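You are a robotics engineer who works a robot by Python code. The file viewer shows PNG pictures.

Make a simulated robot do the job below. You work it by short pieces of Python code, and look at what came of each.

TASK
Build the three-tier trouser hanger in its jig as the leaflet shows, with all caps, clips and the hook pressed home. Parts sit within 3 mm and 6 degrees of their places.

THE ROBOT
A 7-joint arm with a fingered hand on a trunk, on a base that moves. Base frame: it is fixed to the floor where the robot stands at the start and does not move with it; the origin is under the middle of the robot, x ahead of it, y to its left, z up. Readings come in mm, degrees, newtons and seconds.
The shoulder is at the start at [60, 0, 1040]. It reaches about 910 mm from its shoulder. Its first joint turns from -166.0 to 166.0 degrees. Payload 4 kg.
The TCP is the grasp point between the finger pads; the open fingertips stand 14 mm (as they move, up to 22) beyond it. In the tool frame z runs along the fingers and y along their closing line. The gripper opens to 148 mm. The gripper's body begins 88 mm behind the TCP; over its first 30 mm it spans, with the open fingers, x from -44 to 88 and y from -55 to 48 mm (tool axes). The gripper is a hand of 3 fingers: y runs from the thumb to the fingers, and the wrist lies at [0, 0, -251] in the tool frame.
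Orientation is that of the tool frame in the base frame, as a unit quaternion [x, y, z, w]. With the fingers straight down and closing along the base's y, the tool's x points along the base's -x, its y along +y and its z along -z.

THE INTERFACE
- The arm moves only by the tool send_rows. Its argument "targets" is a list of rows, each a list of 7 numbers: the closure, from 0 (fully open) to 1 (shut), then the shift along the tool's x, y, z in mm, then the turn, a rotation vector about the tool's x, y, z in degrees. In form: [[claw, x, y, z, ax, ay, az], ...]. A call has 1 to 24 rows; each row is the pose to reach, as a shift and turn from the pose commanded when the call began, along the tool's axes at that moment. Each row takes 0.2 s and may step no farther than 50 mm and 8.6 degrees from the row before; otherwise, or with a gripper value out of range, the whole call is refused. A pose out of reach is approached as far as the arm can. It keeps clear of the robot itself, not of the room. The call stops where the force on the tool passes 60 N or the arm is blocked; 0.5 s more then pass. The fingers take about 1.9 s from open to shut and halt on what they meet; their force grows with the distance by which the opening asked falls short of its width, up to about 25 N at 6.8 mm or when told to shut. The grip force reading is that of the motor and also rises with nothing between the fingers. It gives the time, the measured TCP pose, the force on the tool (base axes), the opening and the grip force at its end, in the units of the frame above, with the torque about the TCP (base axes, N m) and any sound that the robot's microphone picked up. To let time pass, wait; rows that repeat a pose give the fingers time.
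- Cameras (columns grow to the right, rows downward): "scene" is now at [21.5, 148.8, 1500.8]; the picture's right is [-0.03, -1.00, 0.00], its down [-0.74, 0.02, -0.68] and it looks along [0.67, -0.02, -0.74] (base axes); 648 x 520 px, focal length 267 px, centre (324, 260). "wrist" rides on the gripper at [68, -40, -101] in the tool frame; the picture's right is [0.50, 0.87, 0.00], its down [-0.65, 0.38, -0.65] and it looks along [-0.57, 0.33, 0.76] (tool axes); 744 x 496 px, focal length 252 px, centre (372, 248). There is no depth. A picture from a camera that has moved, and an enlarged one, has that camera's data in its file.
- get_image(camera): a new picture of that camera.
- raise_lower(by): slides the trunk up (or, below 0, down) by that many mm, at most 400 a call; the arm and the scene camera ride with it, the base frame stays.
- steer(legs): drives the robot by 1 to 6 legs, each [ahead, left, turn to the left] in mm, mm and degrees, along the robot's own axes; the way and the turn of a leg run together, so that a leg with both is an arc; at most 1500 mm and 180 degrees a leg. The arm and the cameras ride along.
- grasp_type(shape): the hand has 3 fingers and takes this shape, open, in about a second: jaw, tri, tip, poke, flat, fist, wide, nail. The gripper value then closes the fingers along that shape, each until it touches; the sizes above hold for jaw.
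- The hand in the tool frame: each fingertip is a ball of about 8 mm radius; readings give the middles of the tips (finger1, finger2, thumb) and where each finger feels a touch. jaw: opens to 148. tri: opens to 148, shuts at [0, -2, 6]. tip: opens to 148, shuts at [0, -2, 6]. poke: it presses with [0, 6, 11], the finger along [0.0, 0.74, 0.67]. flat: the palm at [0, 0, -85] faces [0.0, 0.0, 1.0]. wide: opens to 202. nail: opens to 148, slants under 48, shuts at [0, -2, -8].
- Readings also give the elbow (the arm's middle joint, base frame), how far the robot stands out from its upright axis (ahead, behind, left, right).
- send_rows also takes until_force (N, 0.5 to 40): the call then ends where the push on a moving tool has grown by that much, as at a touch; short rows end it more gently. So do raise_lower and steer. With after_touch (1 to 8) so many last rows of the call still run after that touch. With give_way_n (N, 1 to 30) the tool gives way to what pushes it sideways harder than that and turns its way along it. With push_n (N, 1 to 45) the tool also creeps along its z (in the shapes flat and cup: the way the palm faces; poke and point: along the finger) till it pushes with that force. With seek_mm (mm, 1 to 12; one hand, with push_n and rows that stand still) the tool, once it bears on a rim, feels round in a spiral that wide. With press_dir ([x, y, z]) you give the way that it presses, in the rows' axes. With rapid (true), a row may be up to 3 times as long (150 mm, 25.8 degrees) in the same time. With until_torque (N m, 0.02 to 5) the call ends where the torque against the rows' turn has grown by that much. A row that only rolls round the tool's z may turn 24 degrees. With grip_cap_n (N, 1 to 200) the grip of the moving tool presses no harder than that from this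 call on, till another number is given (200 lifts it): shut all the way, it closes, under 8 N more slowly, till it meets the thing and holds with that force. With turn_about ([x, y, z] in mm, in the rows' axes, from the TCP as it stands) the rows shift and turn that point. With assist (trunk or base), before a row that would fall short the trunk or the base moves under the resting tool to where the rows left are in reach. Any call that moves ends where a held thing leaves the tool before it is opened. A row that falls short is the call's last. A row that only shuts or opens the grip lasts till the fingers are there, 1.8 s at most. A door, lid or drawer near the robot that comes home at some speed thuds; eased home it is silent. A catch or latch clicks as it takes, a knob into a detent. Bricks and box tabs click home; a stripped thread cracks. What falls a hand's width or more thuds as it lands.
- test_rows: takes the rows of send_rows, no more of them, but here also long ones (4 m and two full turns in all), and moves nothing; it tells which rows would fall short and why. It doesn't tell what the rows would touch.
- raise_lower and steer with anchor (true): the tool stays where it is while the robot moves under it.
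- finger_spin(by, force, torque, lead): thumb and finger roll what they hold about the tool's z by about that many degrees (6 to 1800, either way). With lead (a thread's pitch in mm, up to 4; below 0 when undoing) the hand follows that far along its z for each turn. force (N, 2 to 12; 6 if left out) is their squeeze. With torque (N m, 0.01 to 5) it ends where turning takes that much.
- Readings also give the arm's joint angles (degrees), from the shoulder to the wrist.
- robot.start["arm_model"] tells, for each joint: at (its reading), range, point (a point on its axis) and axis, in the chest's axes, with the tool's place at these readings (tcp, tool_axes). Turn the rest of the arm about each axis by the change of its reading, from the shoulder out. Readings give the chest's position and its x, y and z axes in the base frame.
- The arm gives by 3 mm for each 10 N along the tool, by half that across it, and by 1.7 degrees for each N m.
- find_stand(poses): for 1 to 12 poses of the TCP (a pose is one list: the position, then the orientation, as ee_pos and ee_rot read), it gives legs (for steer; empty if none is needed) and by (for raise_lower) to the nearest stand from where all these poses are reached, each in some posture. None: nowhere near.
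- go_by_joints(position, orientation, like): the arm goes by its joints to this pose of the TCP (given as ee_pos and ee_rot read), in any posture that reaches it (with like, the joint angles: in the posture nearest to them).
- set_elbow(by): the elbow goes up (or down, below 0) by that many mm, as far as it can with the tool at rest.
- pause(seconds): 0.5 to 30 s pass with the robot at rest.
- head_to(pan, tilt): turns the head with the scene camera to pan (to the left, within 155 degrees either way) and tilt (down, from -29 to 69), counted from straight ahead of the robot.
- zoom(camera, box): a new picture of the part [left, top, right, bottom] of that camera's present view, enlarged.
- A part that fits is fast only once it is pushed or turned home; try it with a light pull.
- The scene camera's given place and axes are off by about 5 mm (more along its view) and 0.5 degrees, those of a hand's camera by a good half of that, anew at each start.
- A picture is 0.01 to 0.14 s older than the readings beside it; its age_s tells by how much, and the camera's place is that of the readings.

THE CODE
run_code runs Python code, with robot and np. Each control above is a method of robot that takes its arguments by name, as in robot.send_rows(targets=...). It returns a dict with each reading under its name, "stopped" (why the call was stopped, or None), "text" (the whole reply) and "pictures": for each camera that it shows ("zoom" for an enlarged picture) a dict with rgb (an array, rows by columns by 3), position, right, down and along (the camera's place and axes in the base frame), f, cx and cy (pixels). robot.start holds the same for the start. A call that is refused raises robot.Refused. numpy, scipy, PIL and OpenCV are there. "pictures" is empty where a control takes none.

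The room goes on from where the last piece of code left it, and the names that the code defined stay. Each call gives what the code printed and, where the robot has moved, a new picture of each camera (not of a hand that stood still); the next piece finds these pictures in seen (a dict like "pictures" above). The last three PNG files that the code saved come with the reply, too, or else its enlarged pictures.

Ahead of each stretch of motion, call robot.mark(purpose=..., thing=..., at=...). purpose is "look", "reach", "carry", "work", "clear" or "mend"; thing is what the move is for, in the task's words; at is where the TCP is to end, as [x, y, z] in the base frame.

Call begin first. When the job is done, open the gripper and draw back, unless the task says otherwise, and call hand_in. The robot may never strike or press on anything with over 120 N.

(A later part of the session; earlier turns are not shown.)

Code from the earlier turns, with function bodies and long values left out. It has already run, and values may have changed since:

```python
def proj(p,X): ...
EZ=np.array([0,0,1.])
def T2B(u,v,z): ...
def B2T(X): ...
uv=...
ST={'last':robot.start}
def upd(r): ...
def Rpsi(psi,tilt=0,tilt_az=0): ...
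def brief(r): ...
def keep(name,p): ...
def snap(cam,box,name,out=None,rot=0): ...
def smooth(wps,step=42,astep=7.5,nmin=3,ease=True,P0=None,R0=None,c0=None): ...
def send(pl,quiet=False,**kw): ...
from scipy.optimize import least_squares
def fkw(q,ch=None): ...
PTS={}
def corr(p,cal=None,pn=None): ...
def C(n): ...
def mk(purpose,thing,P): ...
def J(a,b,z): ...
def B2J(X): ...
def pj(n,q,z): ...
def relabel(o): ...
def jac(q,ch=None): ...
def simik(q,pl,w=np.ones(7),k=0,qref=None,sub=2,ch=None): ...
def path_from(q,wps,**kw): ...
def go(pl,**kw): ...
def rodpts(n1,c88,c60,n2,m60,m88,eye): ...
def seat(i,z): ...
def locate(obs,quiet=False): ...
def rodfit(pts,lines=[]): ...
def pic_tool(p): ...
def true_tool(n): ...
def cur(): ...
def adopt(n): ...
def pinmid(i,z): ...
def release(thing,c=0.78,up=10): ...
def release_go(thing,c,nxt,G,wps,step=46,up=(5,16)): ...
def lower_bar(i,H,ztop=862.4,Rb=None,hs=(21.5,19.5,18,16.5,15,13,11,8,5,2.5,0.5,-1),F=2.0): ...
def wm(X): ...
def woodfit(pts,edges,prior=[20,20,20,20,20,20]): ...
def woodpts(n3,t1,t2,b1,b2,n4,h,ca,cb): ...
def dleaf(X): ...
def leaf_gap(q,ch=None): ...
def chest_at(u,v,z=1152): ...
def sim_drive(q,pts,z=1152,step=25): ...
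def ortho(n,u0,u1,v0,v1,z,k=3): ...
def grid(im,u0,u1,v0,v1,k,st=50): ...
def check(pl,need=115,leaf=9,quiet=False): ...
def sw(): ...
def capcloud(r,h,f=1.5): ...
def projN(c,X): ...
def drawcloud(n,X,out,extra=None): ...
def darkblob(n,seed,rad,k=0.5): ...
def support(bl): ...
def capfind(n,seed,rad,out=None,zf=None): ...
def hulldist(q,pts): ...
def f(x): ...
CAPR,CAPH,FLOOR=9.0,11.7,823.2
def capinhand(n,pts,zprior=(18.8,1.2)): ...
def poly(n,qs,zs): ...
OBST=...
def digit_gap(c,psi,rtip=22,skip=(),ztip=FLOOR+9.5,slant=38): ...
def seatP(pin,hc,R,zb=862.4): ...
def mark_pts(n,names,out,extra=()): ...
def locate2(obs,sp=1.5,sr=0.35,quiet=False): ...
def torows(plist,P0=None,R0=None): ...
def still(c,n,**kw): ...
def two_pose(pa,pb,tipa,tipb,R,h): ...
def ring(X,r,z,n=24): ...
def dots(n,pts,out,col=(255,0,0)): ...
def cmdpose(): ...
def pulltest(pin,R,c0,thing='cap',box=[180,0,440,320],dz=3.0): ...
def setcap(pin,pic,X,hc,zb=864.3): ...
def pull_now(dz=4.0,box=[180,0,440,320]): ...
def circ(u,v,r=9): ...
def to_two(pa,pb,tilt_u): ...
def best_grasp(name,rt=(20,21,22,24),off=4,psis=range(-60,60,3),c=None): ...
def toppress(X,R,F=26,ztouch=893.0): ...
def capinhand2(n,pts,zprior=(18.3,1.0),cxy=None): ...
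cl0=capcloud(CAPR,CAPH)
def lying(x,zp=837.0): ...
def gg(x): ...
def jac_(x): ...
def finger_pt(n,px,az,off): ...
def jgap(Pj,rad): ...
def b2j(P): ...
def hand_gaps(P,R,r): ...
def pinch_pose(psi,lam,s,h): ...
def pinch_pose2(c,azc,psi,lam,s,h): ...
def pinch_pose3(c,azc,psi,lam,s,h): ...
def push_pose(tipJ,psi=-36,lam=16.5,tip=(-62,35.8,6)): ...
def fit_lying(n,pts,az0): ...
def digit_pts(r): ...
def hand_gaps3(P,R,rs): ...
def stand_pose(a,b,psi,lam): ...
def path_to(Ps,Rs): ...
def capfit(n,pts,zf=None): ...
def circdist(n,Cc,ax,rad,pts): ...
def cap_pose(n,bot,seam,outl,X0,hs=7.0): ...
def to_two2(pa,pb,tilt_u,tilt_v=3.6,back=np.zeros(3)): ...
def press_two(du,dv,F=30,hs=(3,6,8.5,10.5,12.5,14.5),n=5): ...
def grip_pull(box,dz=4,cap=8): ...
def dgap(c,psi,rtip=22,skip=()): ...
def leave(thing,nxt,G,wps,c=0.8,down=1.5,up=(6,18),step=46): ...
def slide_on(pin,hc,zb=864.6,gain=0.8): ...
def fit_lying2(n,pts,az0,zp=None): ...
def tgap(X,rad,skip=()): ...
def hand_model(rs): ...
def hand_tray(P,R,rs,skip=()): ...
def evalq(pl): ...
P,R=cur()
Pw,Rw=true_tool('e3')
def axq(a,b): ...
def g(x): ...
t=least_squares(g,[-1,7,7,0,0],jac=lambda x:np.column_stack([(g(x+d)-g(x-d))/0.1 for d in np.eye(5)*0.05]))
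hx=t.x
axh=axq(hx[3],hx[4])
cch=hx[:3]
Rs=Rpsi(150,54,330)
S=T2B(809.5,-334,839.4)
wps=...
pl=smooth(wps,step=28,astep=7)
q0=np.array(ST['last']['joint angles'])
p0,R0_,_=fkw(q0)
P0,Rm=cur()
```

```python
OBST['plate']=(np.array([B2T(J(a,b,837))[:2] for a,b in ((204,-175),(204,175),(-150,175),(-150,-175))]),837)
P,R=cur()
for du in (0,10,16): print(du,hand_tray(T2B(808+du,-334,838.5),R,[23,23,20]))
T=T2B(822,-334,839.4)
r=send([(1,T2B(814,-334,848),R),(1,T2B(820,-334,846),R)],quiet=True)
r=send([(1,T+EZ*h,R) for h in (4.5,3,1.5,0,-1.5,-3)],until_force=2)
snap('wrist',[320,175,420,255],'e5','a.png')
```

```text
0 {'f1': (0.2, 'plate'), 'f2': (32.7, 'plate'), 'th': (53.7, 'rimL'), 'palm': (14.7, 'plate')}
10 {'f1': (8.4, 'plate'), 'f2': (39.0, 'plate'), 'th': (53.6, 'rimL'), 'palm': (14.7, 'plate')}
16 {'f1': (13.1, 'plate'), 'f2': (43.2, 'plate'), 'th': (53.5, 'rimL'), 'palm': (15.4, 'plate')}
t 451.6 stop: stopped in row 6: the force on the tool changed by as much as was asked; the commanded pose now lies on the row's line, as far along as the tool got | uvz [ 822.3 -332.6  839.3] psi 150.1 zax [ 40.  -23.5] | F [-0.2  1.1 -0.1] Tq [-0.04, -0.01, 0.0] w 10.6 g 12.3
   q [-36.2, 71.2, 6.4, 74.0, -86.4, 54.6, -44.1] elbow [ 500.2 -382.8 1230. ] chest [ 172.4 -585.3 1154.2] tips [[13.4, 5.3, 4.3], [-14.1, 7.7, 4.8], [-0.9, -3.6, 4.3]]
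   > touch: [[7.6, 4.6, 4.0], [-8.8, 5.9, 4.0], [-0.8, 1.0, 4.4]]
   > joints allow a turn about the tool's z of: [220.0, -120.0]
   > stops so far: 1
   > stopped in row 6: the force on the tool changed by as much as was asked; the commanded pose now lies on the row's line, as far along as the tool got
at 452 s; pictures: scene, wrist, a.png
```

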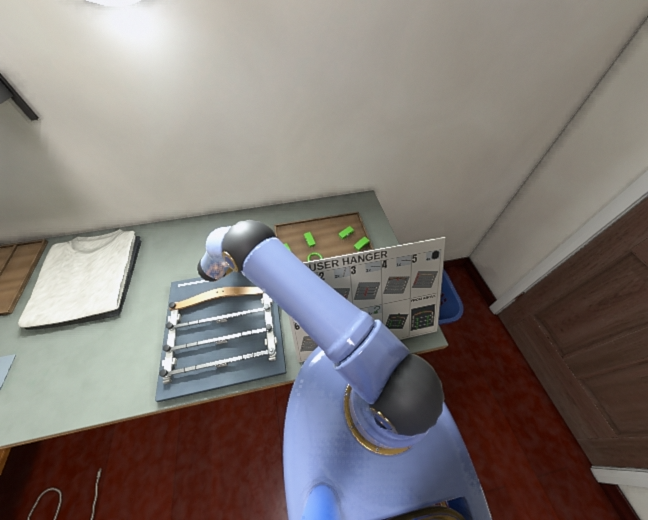

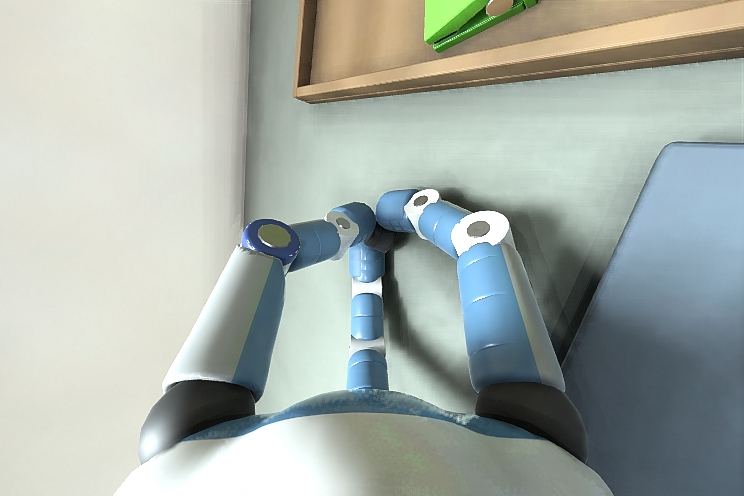

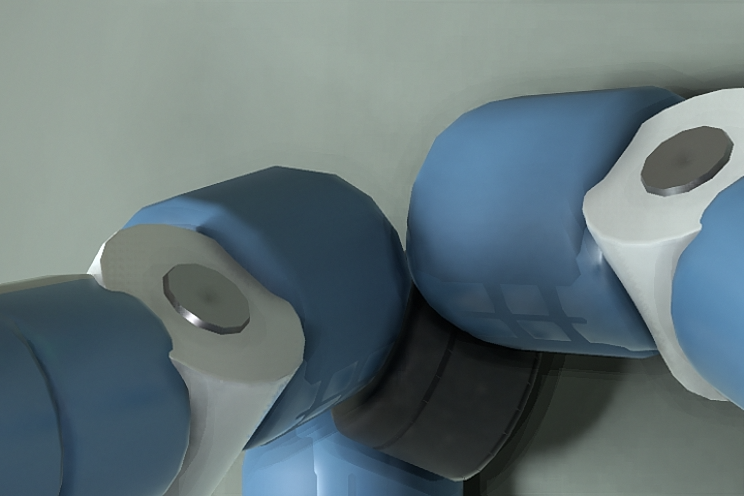

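```python
mk('clear','cap',cur()[0]+EZ*30)
r=still(0.8,2)
snap('wrist',[310,165,450,275],'e6','a.png')
```

```text
t 453.3 stop: None | uvz [ 822.2 -333.2  839.7] psi 149.6 zax [ 40.1 -23.3] | F [-0.1 -1.6  5.8] Tq [0.06, 0.01, 0.02] w 32.8 g 0.0
   q [-36.2, 71.0, 6.4, 74.1, -86.4, 54.6, -44.0] elbow [ 493.1 -386.4 1229.7] chest [ 172.  -585.6 1154.2] tips [[19.3, 11.4, 5.8], [-22.8, 11.3, 4.0], [-0.2, -23.1, 6.8]]
   > mean force: [0.05, -0.55, 1.95]
   > touch: [[23.2, 18.4, 10.5], [-26.4, 18.7, 9.9], -]
   > joints allow a turn about the tool's z of: [220.0, -120.0]
   > stops so far: 1
at 453 s; pictures: scene, wrist, a.png
```

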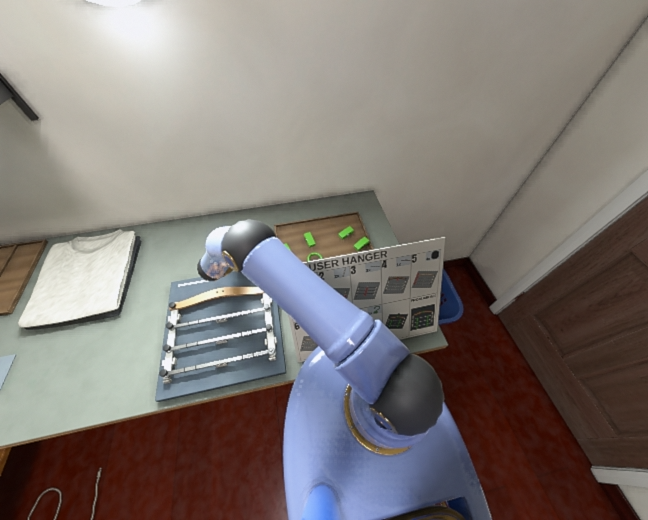

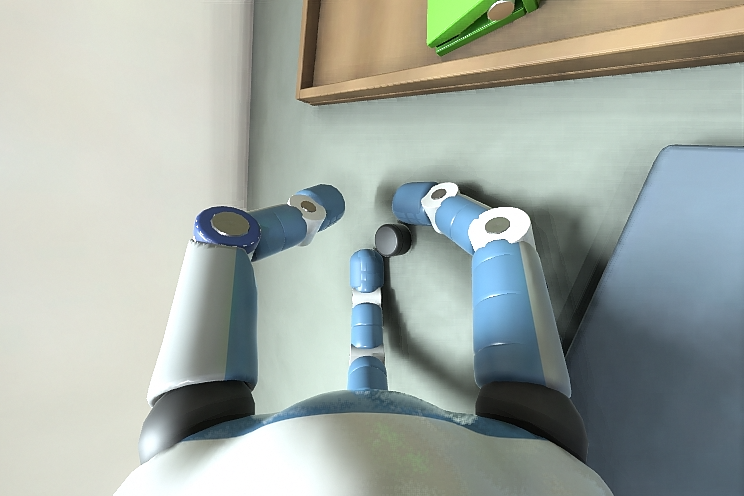

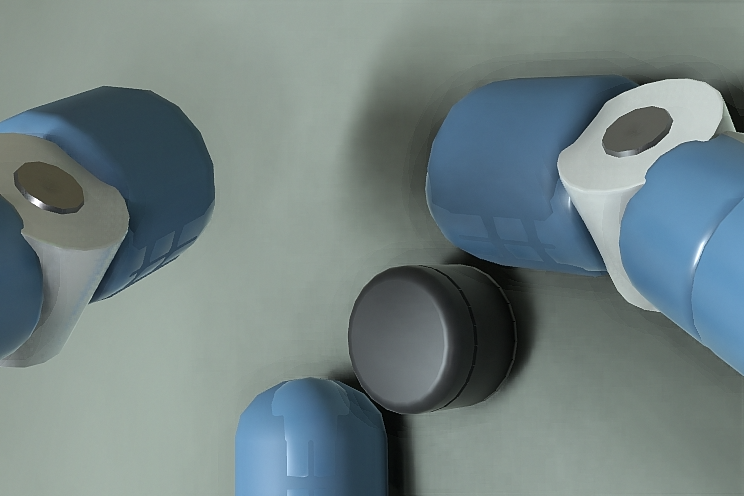

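```python
X=capfit('e6',[(348,335),(357,298),(385,270),(415,265),(470,265),(500,285),(517,325),(513,365),(490,395),(440,410),(410,414),(375,400),(355,370)],820.0)
P,R=cur();Rg=Rpsi(105);G=X.copy();G[2]=837.6
mk('reach','cap',G)
pl=[(0.8,P+EZ*3,R),(0.8,P+EZ*12,R)]+smooth([(0.78,G+EZ*24,Rpsi(130,27,310)),(0.78,G+EZ*18,Rg)],P0=P+EZ*12,R0=R,c0=0.8,astep=8,ease=True)
r=go(pl)
snap('wrist',[310,150,430,250],'e7');dots('e7',list(capcloud(CAPR,CAPH)[::2]+X),'a.png')
```

```text
cap [ 816.7 -332.6  820. ] [1.6 2.  2.1 2.4 1.6 1.4 1.1 1.3 3.  1.5 1.6 1.6 2.3]
rows 13 leaf gaps [ 40.  38. 175. 209. 272.] end swivel -35 end q [-11.  77.  36.  44. -38.  68. -68.] margins [128.  41. 111.  42.  78.  47. 102.] OK
t 456.3 stop: None | uvz [ 817.2 -332.8  855.9] psi 104.8 zax [-0.1 -0. ] | F [-0.1 -0.1  0.4] Tq [0.01, -0.02, 0.03] w 31.7 g 0.1
   q [-10.8, 76.4, 34.9, 44.3, -37.2, 67.1, -68.0] elbow [ 556.3 -500.4 1208.7] chest [ 172.5 -585.6 1154.2] tips [[21.6, 12.2, 6.4], [-20.7, 11.5, 5.9], [-0.5, -24.0, 6.7]]
   > joints allow a turn about the tool's z of: [260.0, -110.0]
   > stops so far: 1
   swivel -34 leaf gaps [ 42.  43. 232. 220. 280.]
at 456 s; pictures: scene, wrist, a.png
```

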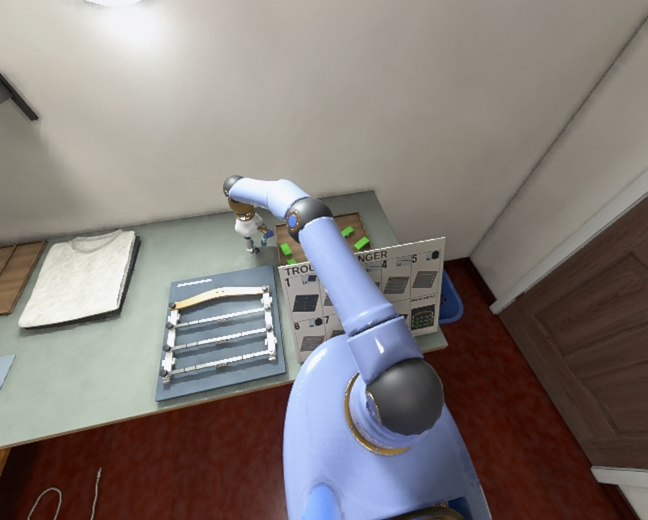

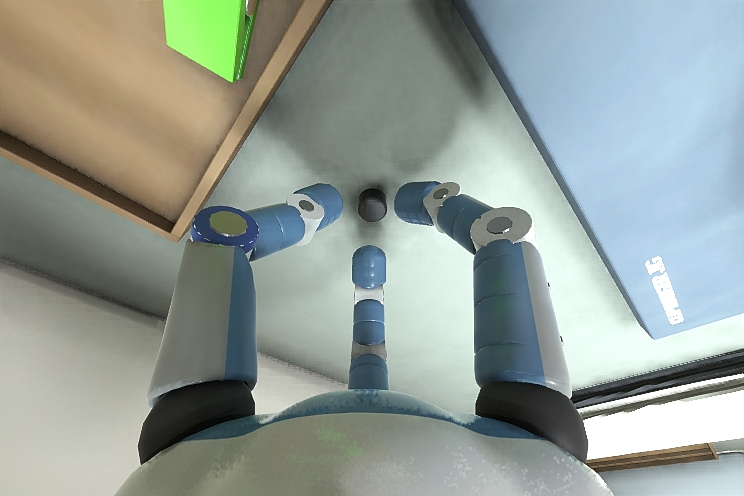

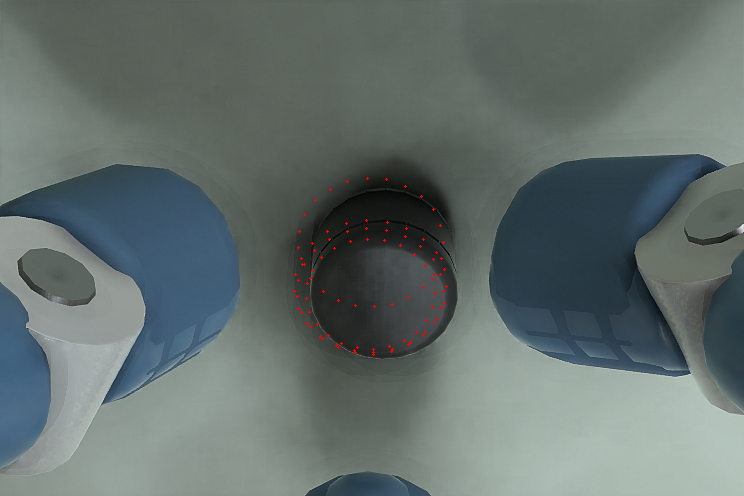

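```python
X=capfit('e7',[(311,290),(313,250),(328,212),(355,193),(385,189),(420,198),(445,222),(454,255),(457,295),(445,332),(415,353),(383,358),(345,348),(320,322)],820.0)
adopt('e7');G=X.copy();G[2]=835.8
Rr=Rpsi(32,1.5,-90)
mk('reach','cap',G)
r=send([(0.78,G+EZ*h,Rg) for h in (14,8,4,2,0.5,-1)],until_force=2.5)
snap('wrist',[310,150,430,270],'e8');dots('e8',list(capcloud(CAPR,CAPH)[::2]+X),'a.png')
```

```text
cap [ 816.4 -330.6  820. ] [2.8 1.8 1.5 1.1 2.4 2.6 3.1 2.7 3.2 0.6 2.  3.1 3.1 4.1]
t 457.9 stop: None | uvz [ 815.5 -331.3  835.2] psi 105.4 zax [0. 0.] | F [0.  0.1 0.5] Tq [0.02, -0.02, -0.05] w 31.7 g 0.1
   q [-11.3, 78.4, 34.4, 43.8, -37.5, 65.5, -68.4] elbow [ 554.9 -498.1 1194.7] chest [ 172.4 -585.4 1154.2] tips [[21.6, 12.2, 6.4], [-20.7, 11.5, 5.9], [-0.5, -24.0, 6.7]]
   > touch: [-, [-20.8, 9.9, 15.8], -]
   > joints allow a turn about the tool's z of: [260.0, -110.0]
   > stops so far: 1
at 458 s; pictures: scene, wrist, a.png
```

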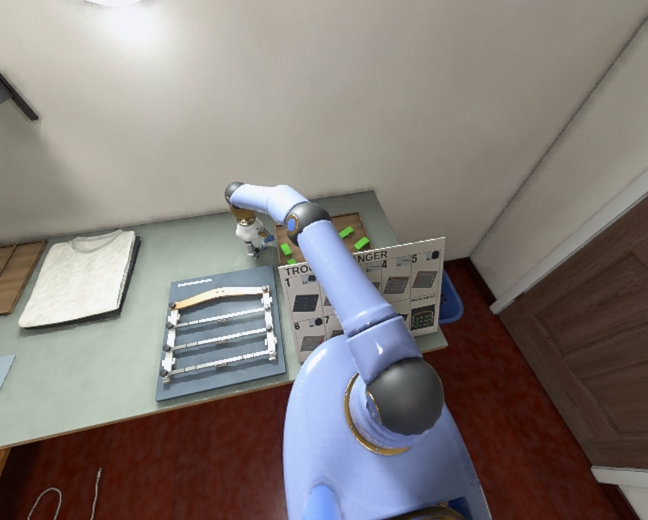

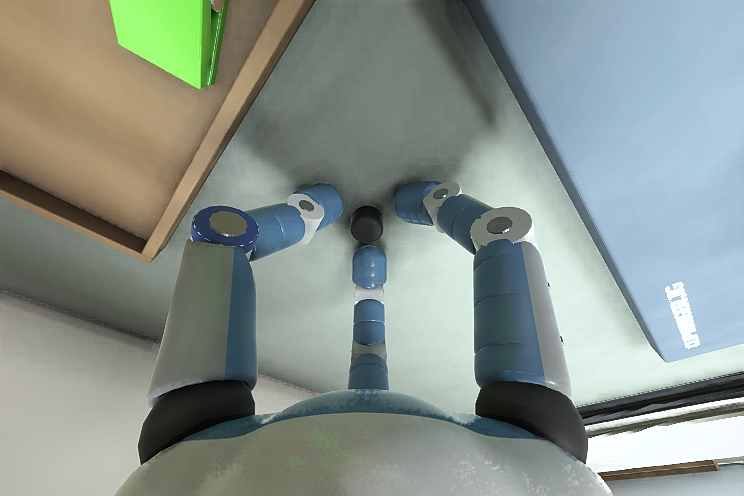

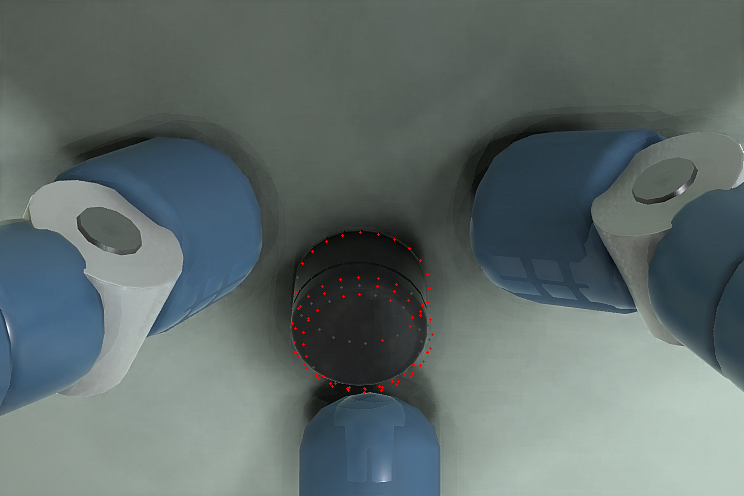

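```python
r=still(1,2,grip_cap_n=12)
if r['grasp_force']<7: r=upd(robot.pause(seconds=0.6));brief(r)
if r['grasp_force']>6:
    P,R=cur();D=seatP('R0',np.array([0,0,16.5]),Rr)
    mk('carry','cap',D)
    r=send([(1,P+EZ*h,R) for h in (4,12,24)])
snap('wrist',[320,175,420,255],'e9','a.png')
```

```text
t 459.3 stop: None | uvz [ 815.9 -331.2  834.7] psi 105.4 zax [0. 0.] | F [ 0.9 -0.4  0.3] Tq [0.0, 0.0, -0.04] w 14.1 g 12.1
   q [-11.3, 78.6, 34.4, 43.5, -37.5, 65.6, -68.4] elbow [ 557.4 -496.8 1192.7] chest [ 172.4 -585.4 1154.2] tips [[12.1, 7.0, 4.7], [-11.9, 7.0, 4.4], [0.4, -13.6, 6.0]]
   > mean force: [-0.22, 0.02, 0.92]
   > touch: [[7.8, 4.0, 6.2], [-7.1, 3.3, 4.9], [0.2, -8.8, 5.9]]
   > joints allow a turn about the tool's z of: [260.0, -110.0]
   > stops so far: 1
t 460.4 stop: None | uvz [ 815.3 -328.7  859.1] psi 105.4 zax [0. 0.] | F [ 0.2 -0.1  0.1] Tq [-0.01, 0.01, 0.0] w 14.1 g 12.0
   q [-11.0, 75.9, 34.7, 44.8, -36.9, 67.1, -68.2] elbow [ 557.5 -499.5 1207.2] chest [ 172.5 -585.4 1154.2] tips [[12.1, 7.0, 4.7], [-10.7, 7.1, 4.5], [0.4, -13.6, 6.0]]
   > touch: [[8.1, 4.0, 6.1], [-7.3, 3.3, 5.4], [0.6, -8.7, 5.6]]
   > joints allow a turn about the tool's z of: [260.0, -110.0]
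   > stops so far: 1
at 460 s; pictures: scene, wrist, a.png
```

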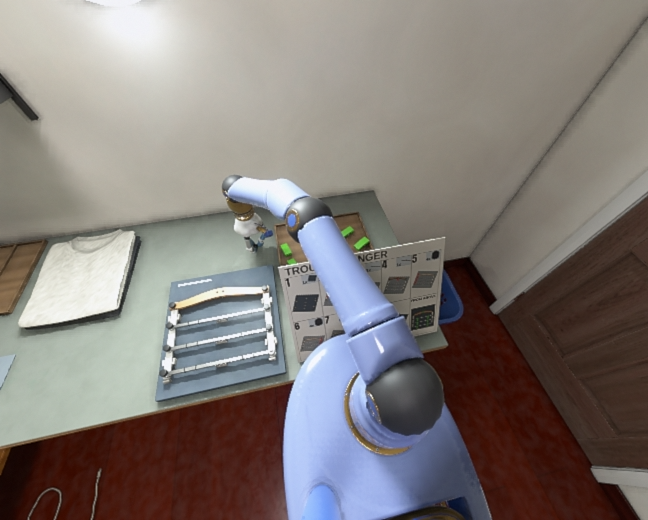

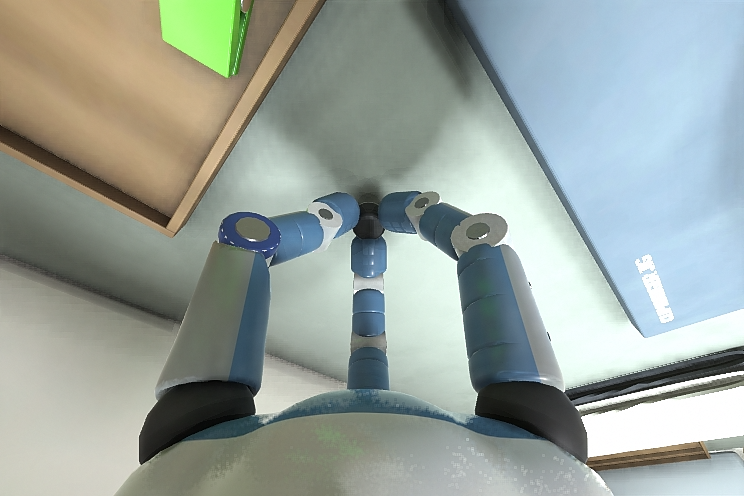

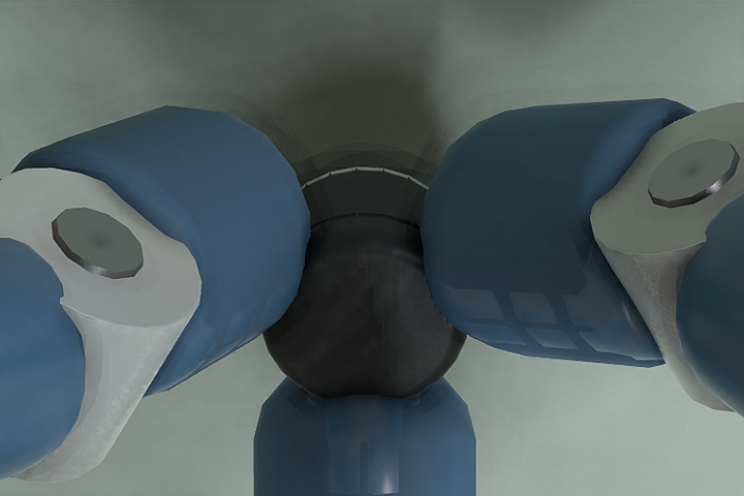

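```python
hc,Q=capinhand2('e9',[(305,187),(330,173),(365,168),(400,173),(427,189),(263,335),(275,362),(300,385),(420,392),(447,372),(465,338)],zprior=(16.3,1.0))
D=seatP('R0',hc,Rr);print(B2T(D))
wps=[(1,T2B(775,-320,900),Rpsi(95)),(1,T2B(640,-312,918),Rpsi(66)),(1,T2B(500,-332,916),Rpsi(40,1,-90)),(1,D+EZ*19,Rr)]
pl=smooth(wps,step=28)
check(pl)
```

```text
tips centre [ 0.7 -0.1] bottom centre [0.11, 0.29, 17.77] lean [-2.2 -3.9] res [ 0.7 -0.4  0.  -0.5  0.9  0.4 -0.3  0.7  0.3 -0.7  0.7  0.3 -0.   1.5
 -0.6 -1. ]
[ 428.3 -356.3  880.2]
rows 17 leaf gaps [60. 59. 31. 76. 24.] end swivel -7 end q [-34.  26.  17. 138. -24.  21.  41.] margins [130.  45. 112.   9. 128.  49. 108.] OK
at 460 s; pictures: none, as the robot has not moved
```

```python
mk('carry','cap',D)
r=go(pl)
snap('wrist',[320,160,420,240],'R0b');mark_pts('R0b',[],'a.png');dots('R0b',ring(PTS['R0'],2.5,869)+ring(PTS['R0'],7,862.4),'a.png')
snap('wrist',[180,0,560,300],'R0w');mark_pts('R0w',[k for k in PTS if k in('R0','R1','R2')],'b.png')
print([k for k in PTS.keys()])
```

```text
rows 17 leaf gaps [60. 59. 31. 76. 24.] end swivel -7 end q [-34.  26.  17. 138. -24.  21.  41.] margins [130.  45. 112.   9. 128.  49. 108.] OK
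t 464.2 stop: None | uvz [ 428.5 -357.5  899.2] psi 32.3 zax [ 0.2 -1.5] | F [-1.3  0.4  0.8] Tq [-0.04, -0.01, 0.0] w 14.8 g 12.2
   q [-34.5, 25.5, 16.8, 138.0, -24.6, 20.1, 41.3] elbow [ 372.6 -477.7 1443.3] chest [ 173.1 -584.3 1156.4] tips [[12.9, 6.4, 5.4], [-11.7, 5.6, 5.0], [0.0, -14.6, 4.2]]
   > touch: [[9.0, 3.9, 5.5], [-6.7, 2.8, 5.2], [-0.1, -8.4, 5.5]]
   > joints allow a turn about the tool's z of: [220.0, -260.0]
   > stops so far: 1
   swivel -7 leaf gaps [238.  96.  34. 134.  24.]
R0w R0 373.1 334.7
R0w R1 441.8 445.5
['L1', 'L2', 'L3', 'R2', 'R3', 'b3fl', 'b3nl', 'b4fl', 'b4nl', 'cf_fl', 'cf_fr', 'cf_nr', 'cn_fl', 'cn_fr', 'cn_nl', 'cn_nr', 'df_fl', 'df_fr', 'dn_fl', 'dn_fr', 'dn_nl', 'dn_nr', 'e2l', 'e3l', 'jig_fl', 'r1p1', 'r1p2', 'r1p3', 'r1p4', 'r2p1', 'r2p3', 's1fl', 's1fr', 's1nl', 's1nr', 's2fl', 's2fr', 's2nl', 's2nr', 's3fl', 's3fr', 's3nl', 's3nr', 's4fl', 's4fr', 's4nl', 's4nr', 'sf_fl', 'sf_fr', 'R0', 'R1', 'L0', 'df_nl']
at 464 s; pictures: scene, wrist, a.png, b.png
```

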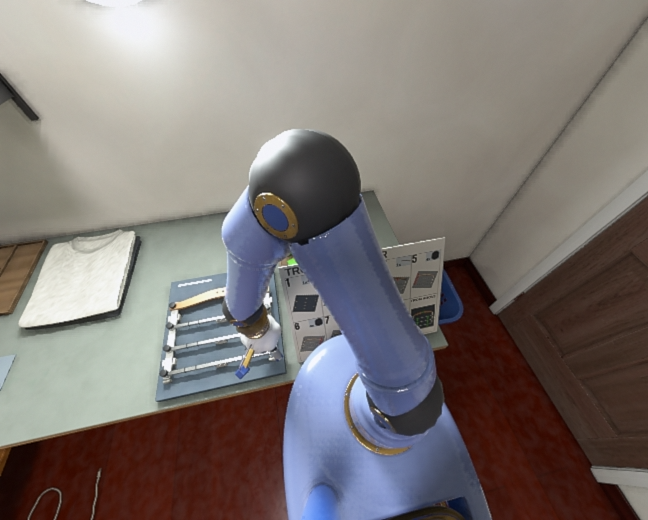

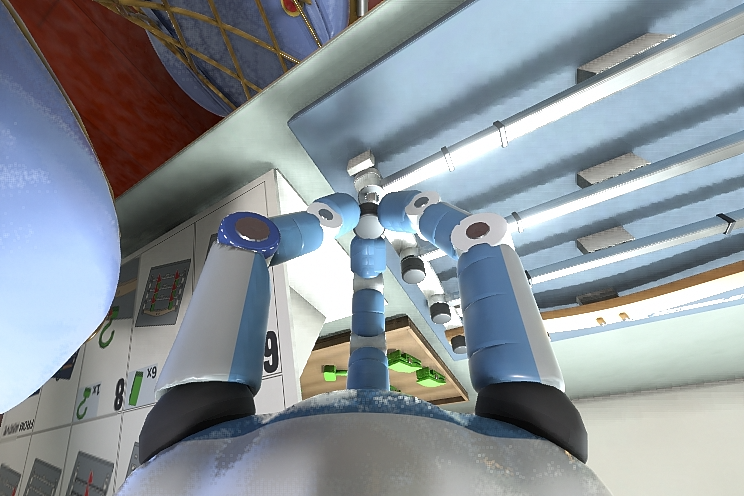

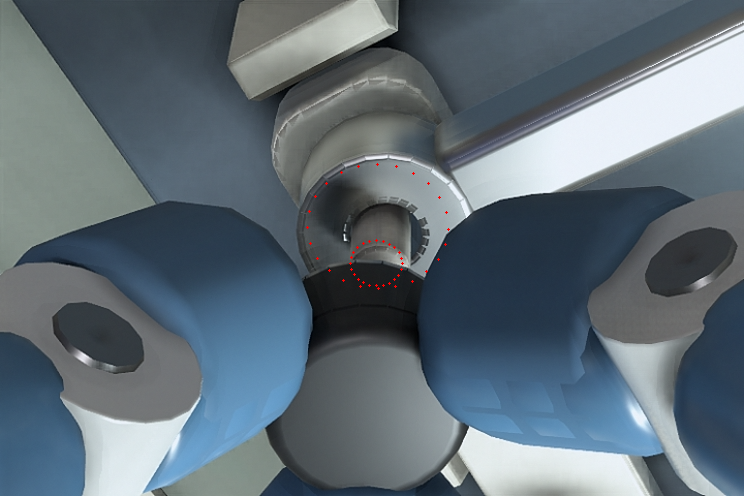

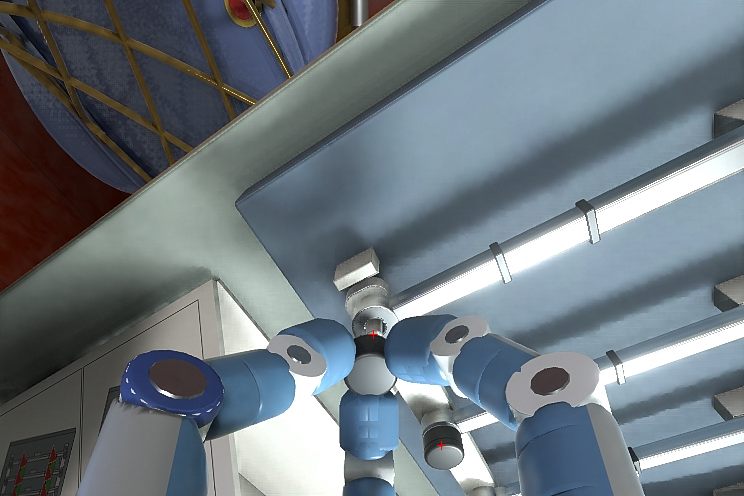

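```python
hc,Q=capinhand2('R0b',[(305,278),(330,267),(365,262),(400,267),(423,278),(267,430),(278,455),(305,480),(425,482),(452,458),(467,432)],zprior=(17,1.0))
p1=pj('R0b',(380.5,265),868.3);p2=pj('R0b',(381,231),862.4);print(p1,p2,pj('R0b',(385.5,235),862.4))
pin=(p1[:2]+p2[:2])/2
P,R=adopt('R0b');T=J(pin[0],pin[1],872.0)-R@hc;print(B2T(P),B2T(T))
r=send([(1,T+EZ*5,R),(1,T+EZ*1.5,R),(1,T,R)],until_force=3)
snap('wrist',[320,160,420,240],'R0c');dots('R0c',ring(J(pin[0],pin[1],0),3,862.4)+ring(J(pin[0],pin[1],0),8.5,862.4),'a.png')
```

```text
tips centre [ 0.8 -0.6] bottom centre [-0.17, 0.23, 18.07] lean [-0.2 -5.8] res [-0.4  0.2  0.7  0.2  0.   0.6 -0.1  0.4  0.2  0.   0.2  0.2  1.2  1.1
 -0.  -1.4]
[ -96.4 -138.7  868.3] [ -96.7 -138.7  862.4] [ -96.1 -138.5  862.4]
[ 429.1 -357.6  899.6] [ 428.7 -355.9  890.1]
t 465.1 stop: None | uvz [ 428.6 -355.   890.2] psi 32.0 zax [ 0.1 -1.5] | F [ 0.   0.2 -0.3] Tq [0.01, 0.03, 0.02] w 14.8 g 12.4
   q [-36.2, 27.4, 15.3, 137.5, -25.5, 18.7, 42.7] elbow [ 374.6 -467.8 1442.5] chest [ 173.1 -584.3 1156.4] tips [[12.9, 6.4, 5.4], [-11.7, 5.6, 5.0], [0.0, -14.6, 4.2]]
   > touch: [[8.7, 3.6, 5.5], [-7.3, 3.3, 4.3], [0.3, -9.6, 5.4]]
   > joints allow a turn about the tool's z of: [220.0, -260.0]
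   > stops so far: 1
at 465 s; pictures: scene, wrist, a.png
```

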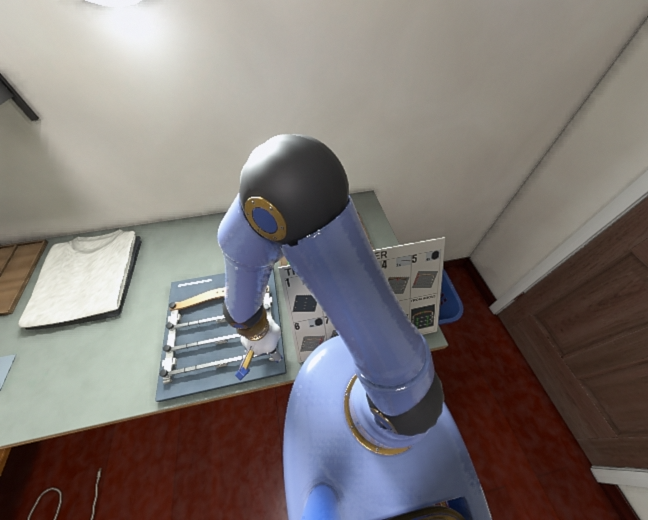

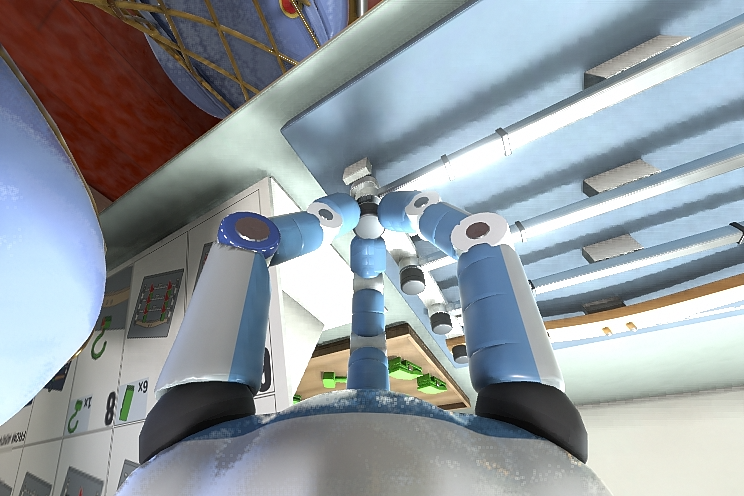

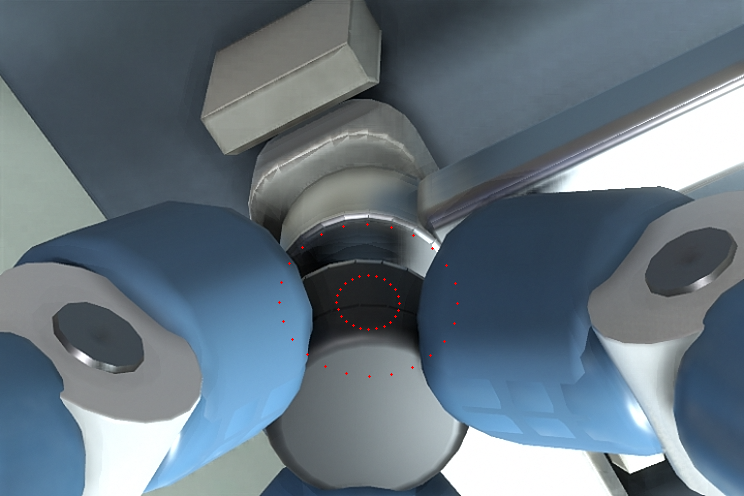

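```python
def fitcirc(n,pts,z,r,X0):
    g=lambda x: circdist(n,J(x[0],x[1],z),EZ,r if r else x[2],pts)
    x0=list(X0)+([] if r else [8.5])
    t=least_squares(g,x0,jac=lambda x:np.column_stack([(g(x+d)-g(x-d))/0.1 for d in np.eye(len(x0))*0.05]));print(n,t.x,t.fun);return t.x
ea=fitcirc('R0b',[(299,240),(303,205),(325,176),(360,157),(390,155),(425,165),(455,186),(470,210)],862.2,None,pin)
eb=fitcirc('R0c',[(290,248),(302,234),(325,222),(345,216),(368,215),(390,218),(415,228),(440,247)],862.2,ea[2],pin)
pin2=pin+eb[:2]-ea[:2];P,R=adopt('R0c');print(pin2,B2J(P+R@hc))
```

```text
R0b [ -96.  -138.5    8.7] [0.4 0.2 0.4 1.  0.1 1.4 0.2 0.9]
R0c [ -97.2 -138.6] [0.5 1.  0.2 0.4 0.5 0.4 0.5 0.6]
[ -97.7 -138.7] [ -96.9 -138.7  871. ]
at 465 s; pictures: none, as the robot has not moved
```

```python
r=slide_on(pin2,hc,gain=0.8)
snap('wrist',[320,160,420,240],'R0d','a.png');P,R=true_tool('R0d');print(B2J(P+R@hc))
```

```text
t 466.2 stop: None | uvz [ 427.3 -355.3  881.1] psi 32.0 zax [ 0.1 -1.5] | F [-0.8 -0.6  0.5] Tq [-0.02, -0.01, 0.0] w 14.8 g 11.6
   q [-37.6, 28.8, 13.9, 137.4, -26.5, 17.3, 43.7] elbow [ 378.7 -459.8 1433.1] chest [ 173.1 -584.3 1156.4] tips [[12.9, 6.4, 5.4], [-11.7, 5.6, 5.0], [0.0, -14.6, 4.2]]
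   > touch: [[8.0, 3.8, 4.9], [-6.8, 2.9, 5.3], [0.0, -9.3, 5.6]]
   > joints allow a turn about the tool's z of: [220.0, -50.0]
   > stops so far: 1
[ -97.2 -138.1  864.6]
at 466 s; pictures: scene, wrist, a.png
```

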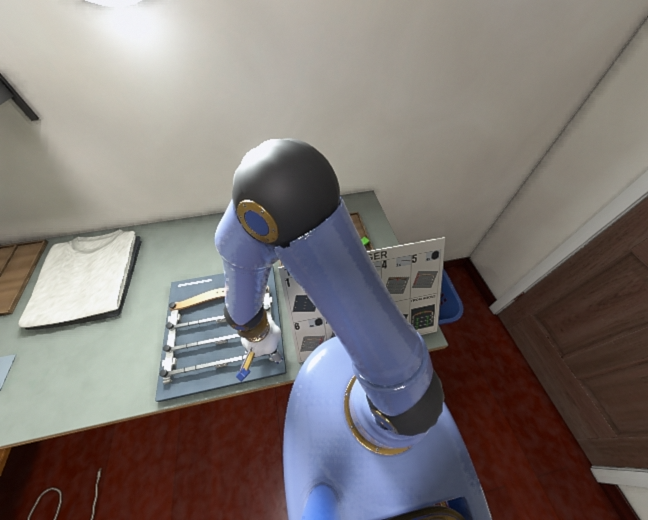

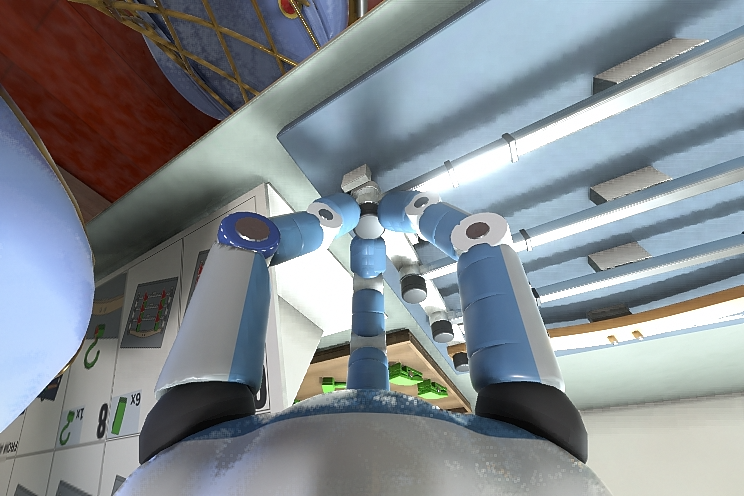

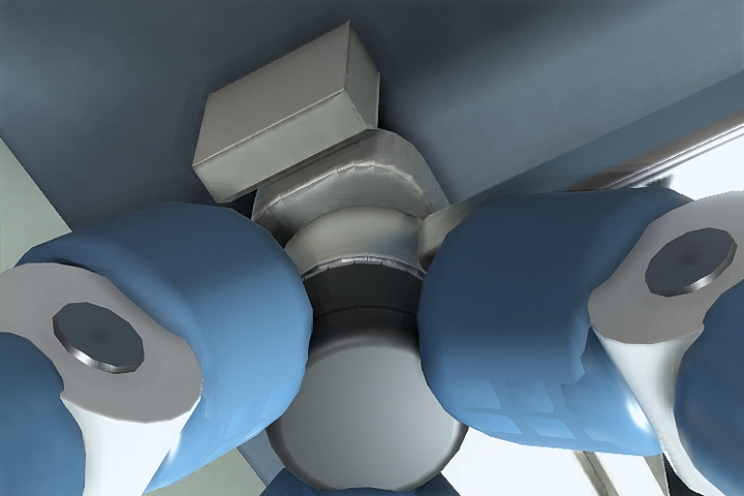

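```python
mk('clear','cap',cur()[0]+EZ*20)
r=still(0.8,2)
snap('wrist',[320,160,420,240],'R0e','c.png')
```

```text
t 467.6 stop: None | uvz [ 427.2 -355.2  881.2] psi 32.0 zax [ 0.1 -1.5] | F [0.1 0.4 0.5] Tq [0.0, 0.0, -0.03] w 30.0 g 0.0
   q [-37.6, 28.8, 13.9, 137.4, -26.5, 17.3, 43.8] elbow [ 377.5 -461.2 1433. ] chest [ 172.9 -584.4 1156.4] tips [[20.4, 11.7, 6.4], [-20.1, 11.4, 5.2], [-0.1, -22.8, 6.0]]
   > mean force: [0.43, -0.15, 0.3]
   > joints allow a turn about the tool's z of: [220.0, -50.0]
   > stops so far: 1
at 468 s; pictures: scene, wrist, c.png
```

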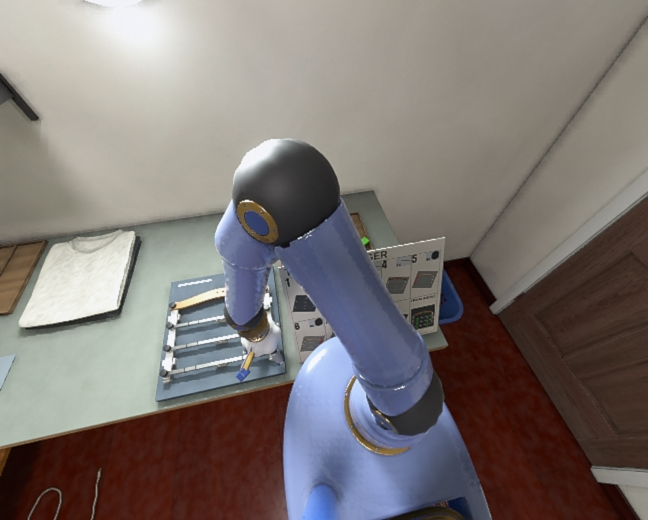

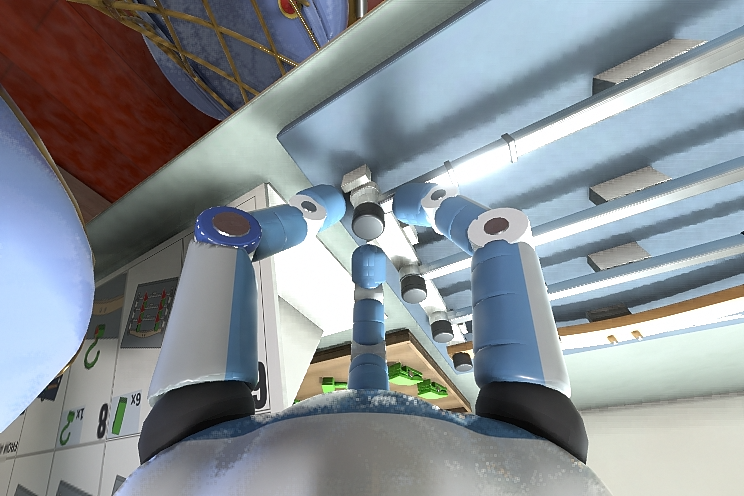

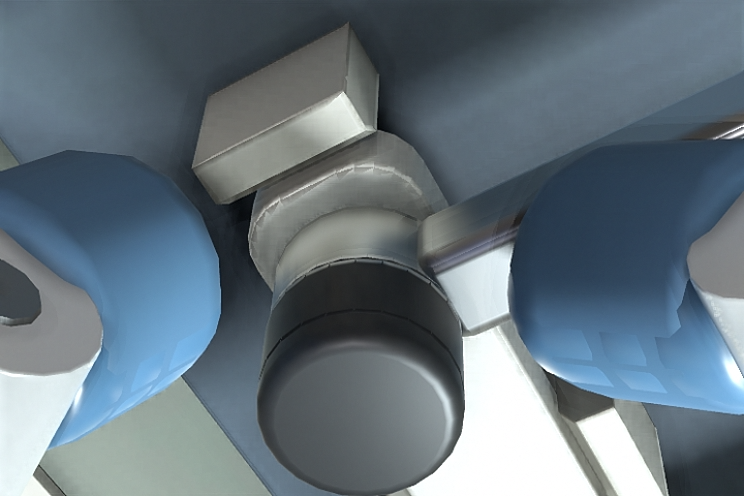

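```python
to_two2('R0','R1',0.3,2.0)
```

```text
rows 5 leaf gaps [237.  76.  33. 126.  25.] end swivel -9 end q [-29.  28.  19. 133. -22.  20.  37.] margins [128.  90. 128.   9. 139.  94. 129.] OK
t 469.1 stop: None | uvz [ 461.7 -335.7  902.1] psi 30.5 zax [0.4 1.9] | F [ 0.2  0.6 -0.2] Tq [0.01, 0.01, -0.01] w 58.4 g 0.1
   q [-27.6, 27.7, 20.7, 133.0, -24.2, 20.7, 38.4] elbow [ 392.2 -485.  1434.5] chest [ 172.6 -585.2 1155.8] tips [[32.0, 19.3, 6.5], [-32.0, 18.9, 6.1], [0.0, -37.9, 6.4]]
   > joints allow a turn about the tool's z of: [220.0, -250.0]
   > stops so far: 1
[array([-64.2, -82. , 896.6]), array([ -32.6, -137.6,  895.4]), array([ -97.8, -138.2,  894.6])] [ 460.5 -336.9  901.8] [ 461.  -336.4  902. ] [ 461.4 -337.8  893.9]
at 469 s; pictures: scene, wrist, a.png, b.png
```

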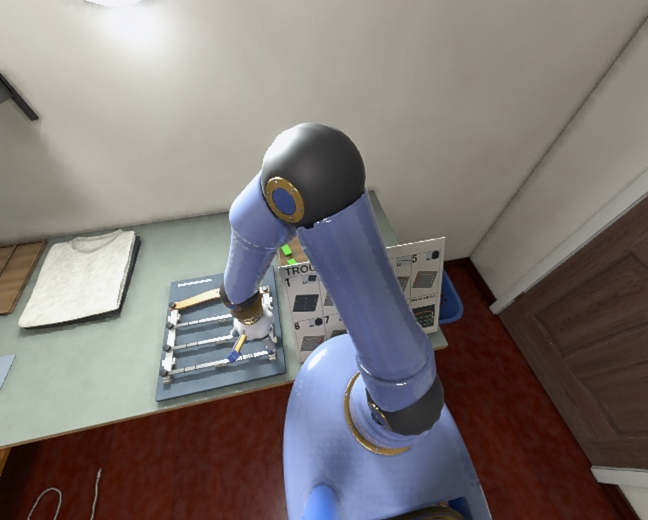

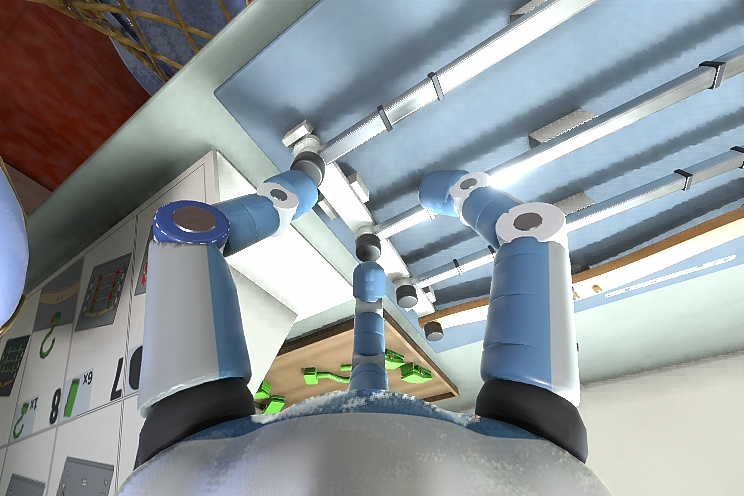

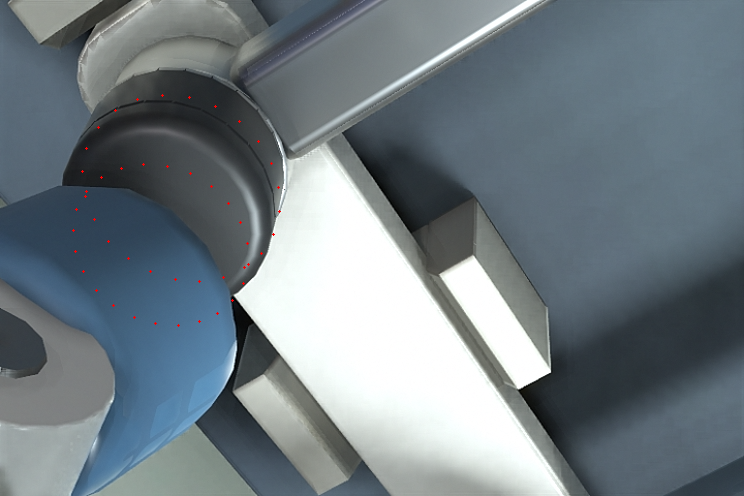

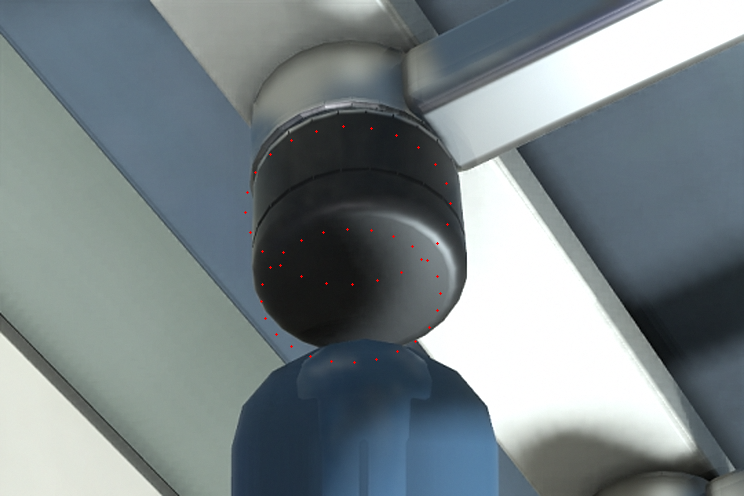

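```python
r=press_two(-0.6,0.2,F=42,hs=(4,8,10.5,12.5,14.5,16),n=6)
snap('wrist',[280,140,400,220],'tp1','a.png');snap('wrist',[325,220,415,280],'tp2','b.png')
```

```text
t 470.3 stop: stopped in row 4: the force on the tool changed by as much as was asked; the commanded pose now lies on the row's line, as far along as the tool got | uvz [ 460.2 -337.1  894.4] psi 30.5 zax [0.4 2. ] | F [0.3 0.1 1.1] Tq [0.02, 0.02, -0.03] w 59.2 g 0.1
   q [-29.1, 28.8, 19.3, 133.1, -25.1, 19.4, 39.5] elbow [ 394.  -480.2 1431.6] chest [ 172.7 -585.3 1155.7] tips [[32.0, 19.3, 6.5], [-32.4, 19.2, 5.8], [0.0, -37.9, 6.4]]
   > touch: [-, -, [-4.8, -41.8, 15.0]]
   > joints allow a turn about the tool's z of: [220.0, -250.0]
   > stops so far: 1
   > stopped in row 4: the force on the tool changed by as much as was asked; the commanded pose now lies on the row's line, as far along as the tool got
t 472.0 stop: None | uvz [ 460.  -336.7  892.3] psi 30.4 zax [0.2 0.9] | F [-1.5  1.3 43.7] Tq [-0.83, 0.49, -0.06] w 58.1 g 0.0
   q [-29.9, 29.8, 18.8, 132.1, -25.2, 20.6, 40.0] elbow [ 398.1 -477.  1431.9] chest [ 171.2 -586.7 1155.8] tips [[32.0, 19.3, 6.5], [-31.9, 18.7, 4.8], [-0.2, -37.2, 6.3]]
   > mean force: [-1.45, 0.6, 32.28]
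   > touch: [-, [-31.3, 17.0, 13.7], [1.2, -40.1, 14.1]]
   > joints allow a turn about the tool's z of: [220.0, -250.0]
   > heard: snap, snap
   > stops so far: 1
at 472 s; pictures: scene, wrist, a.png, b.png
```

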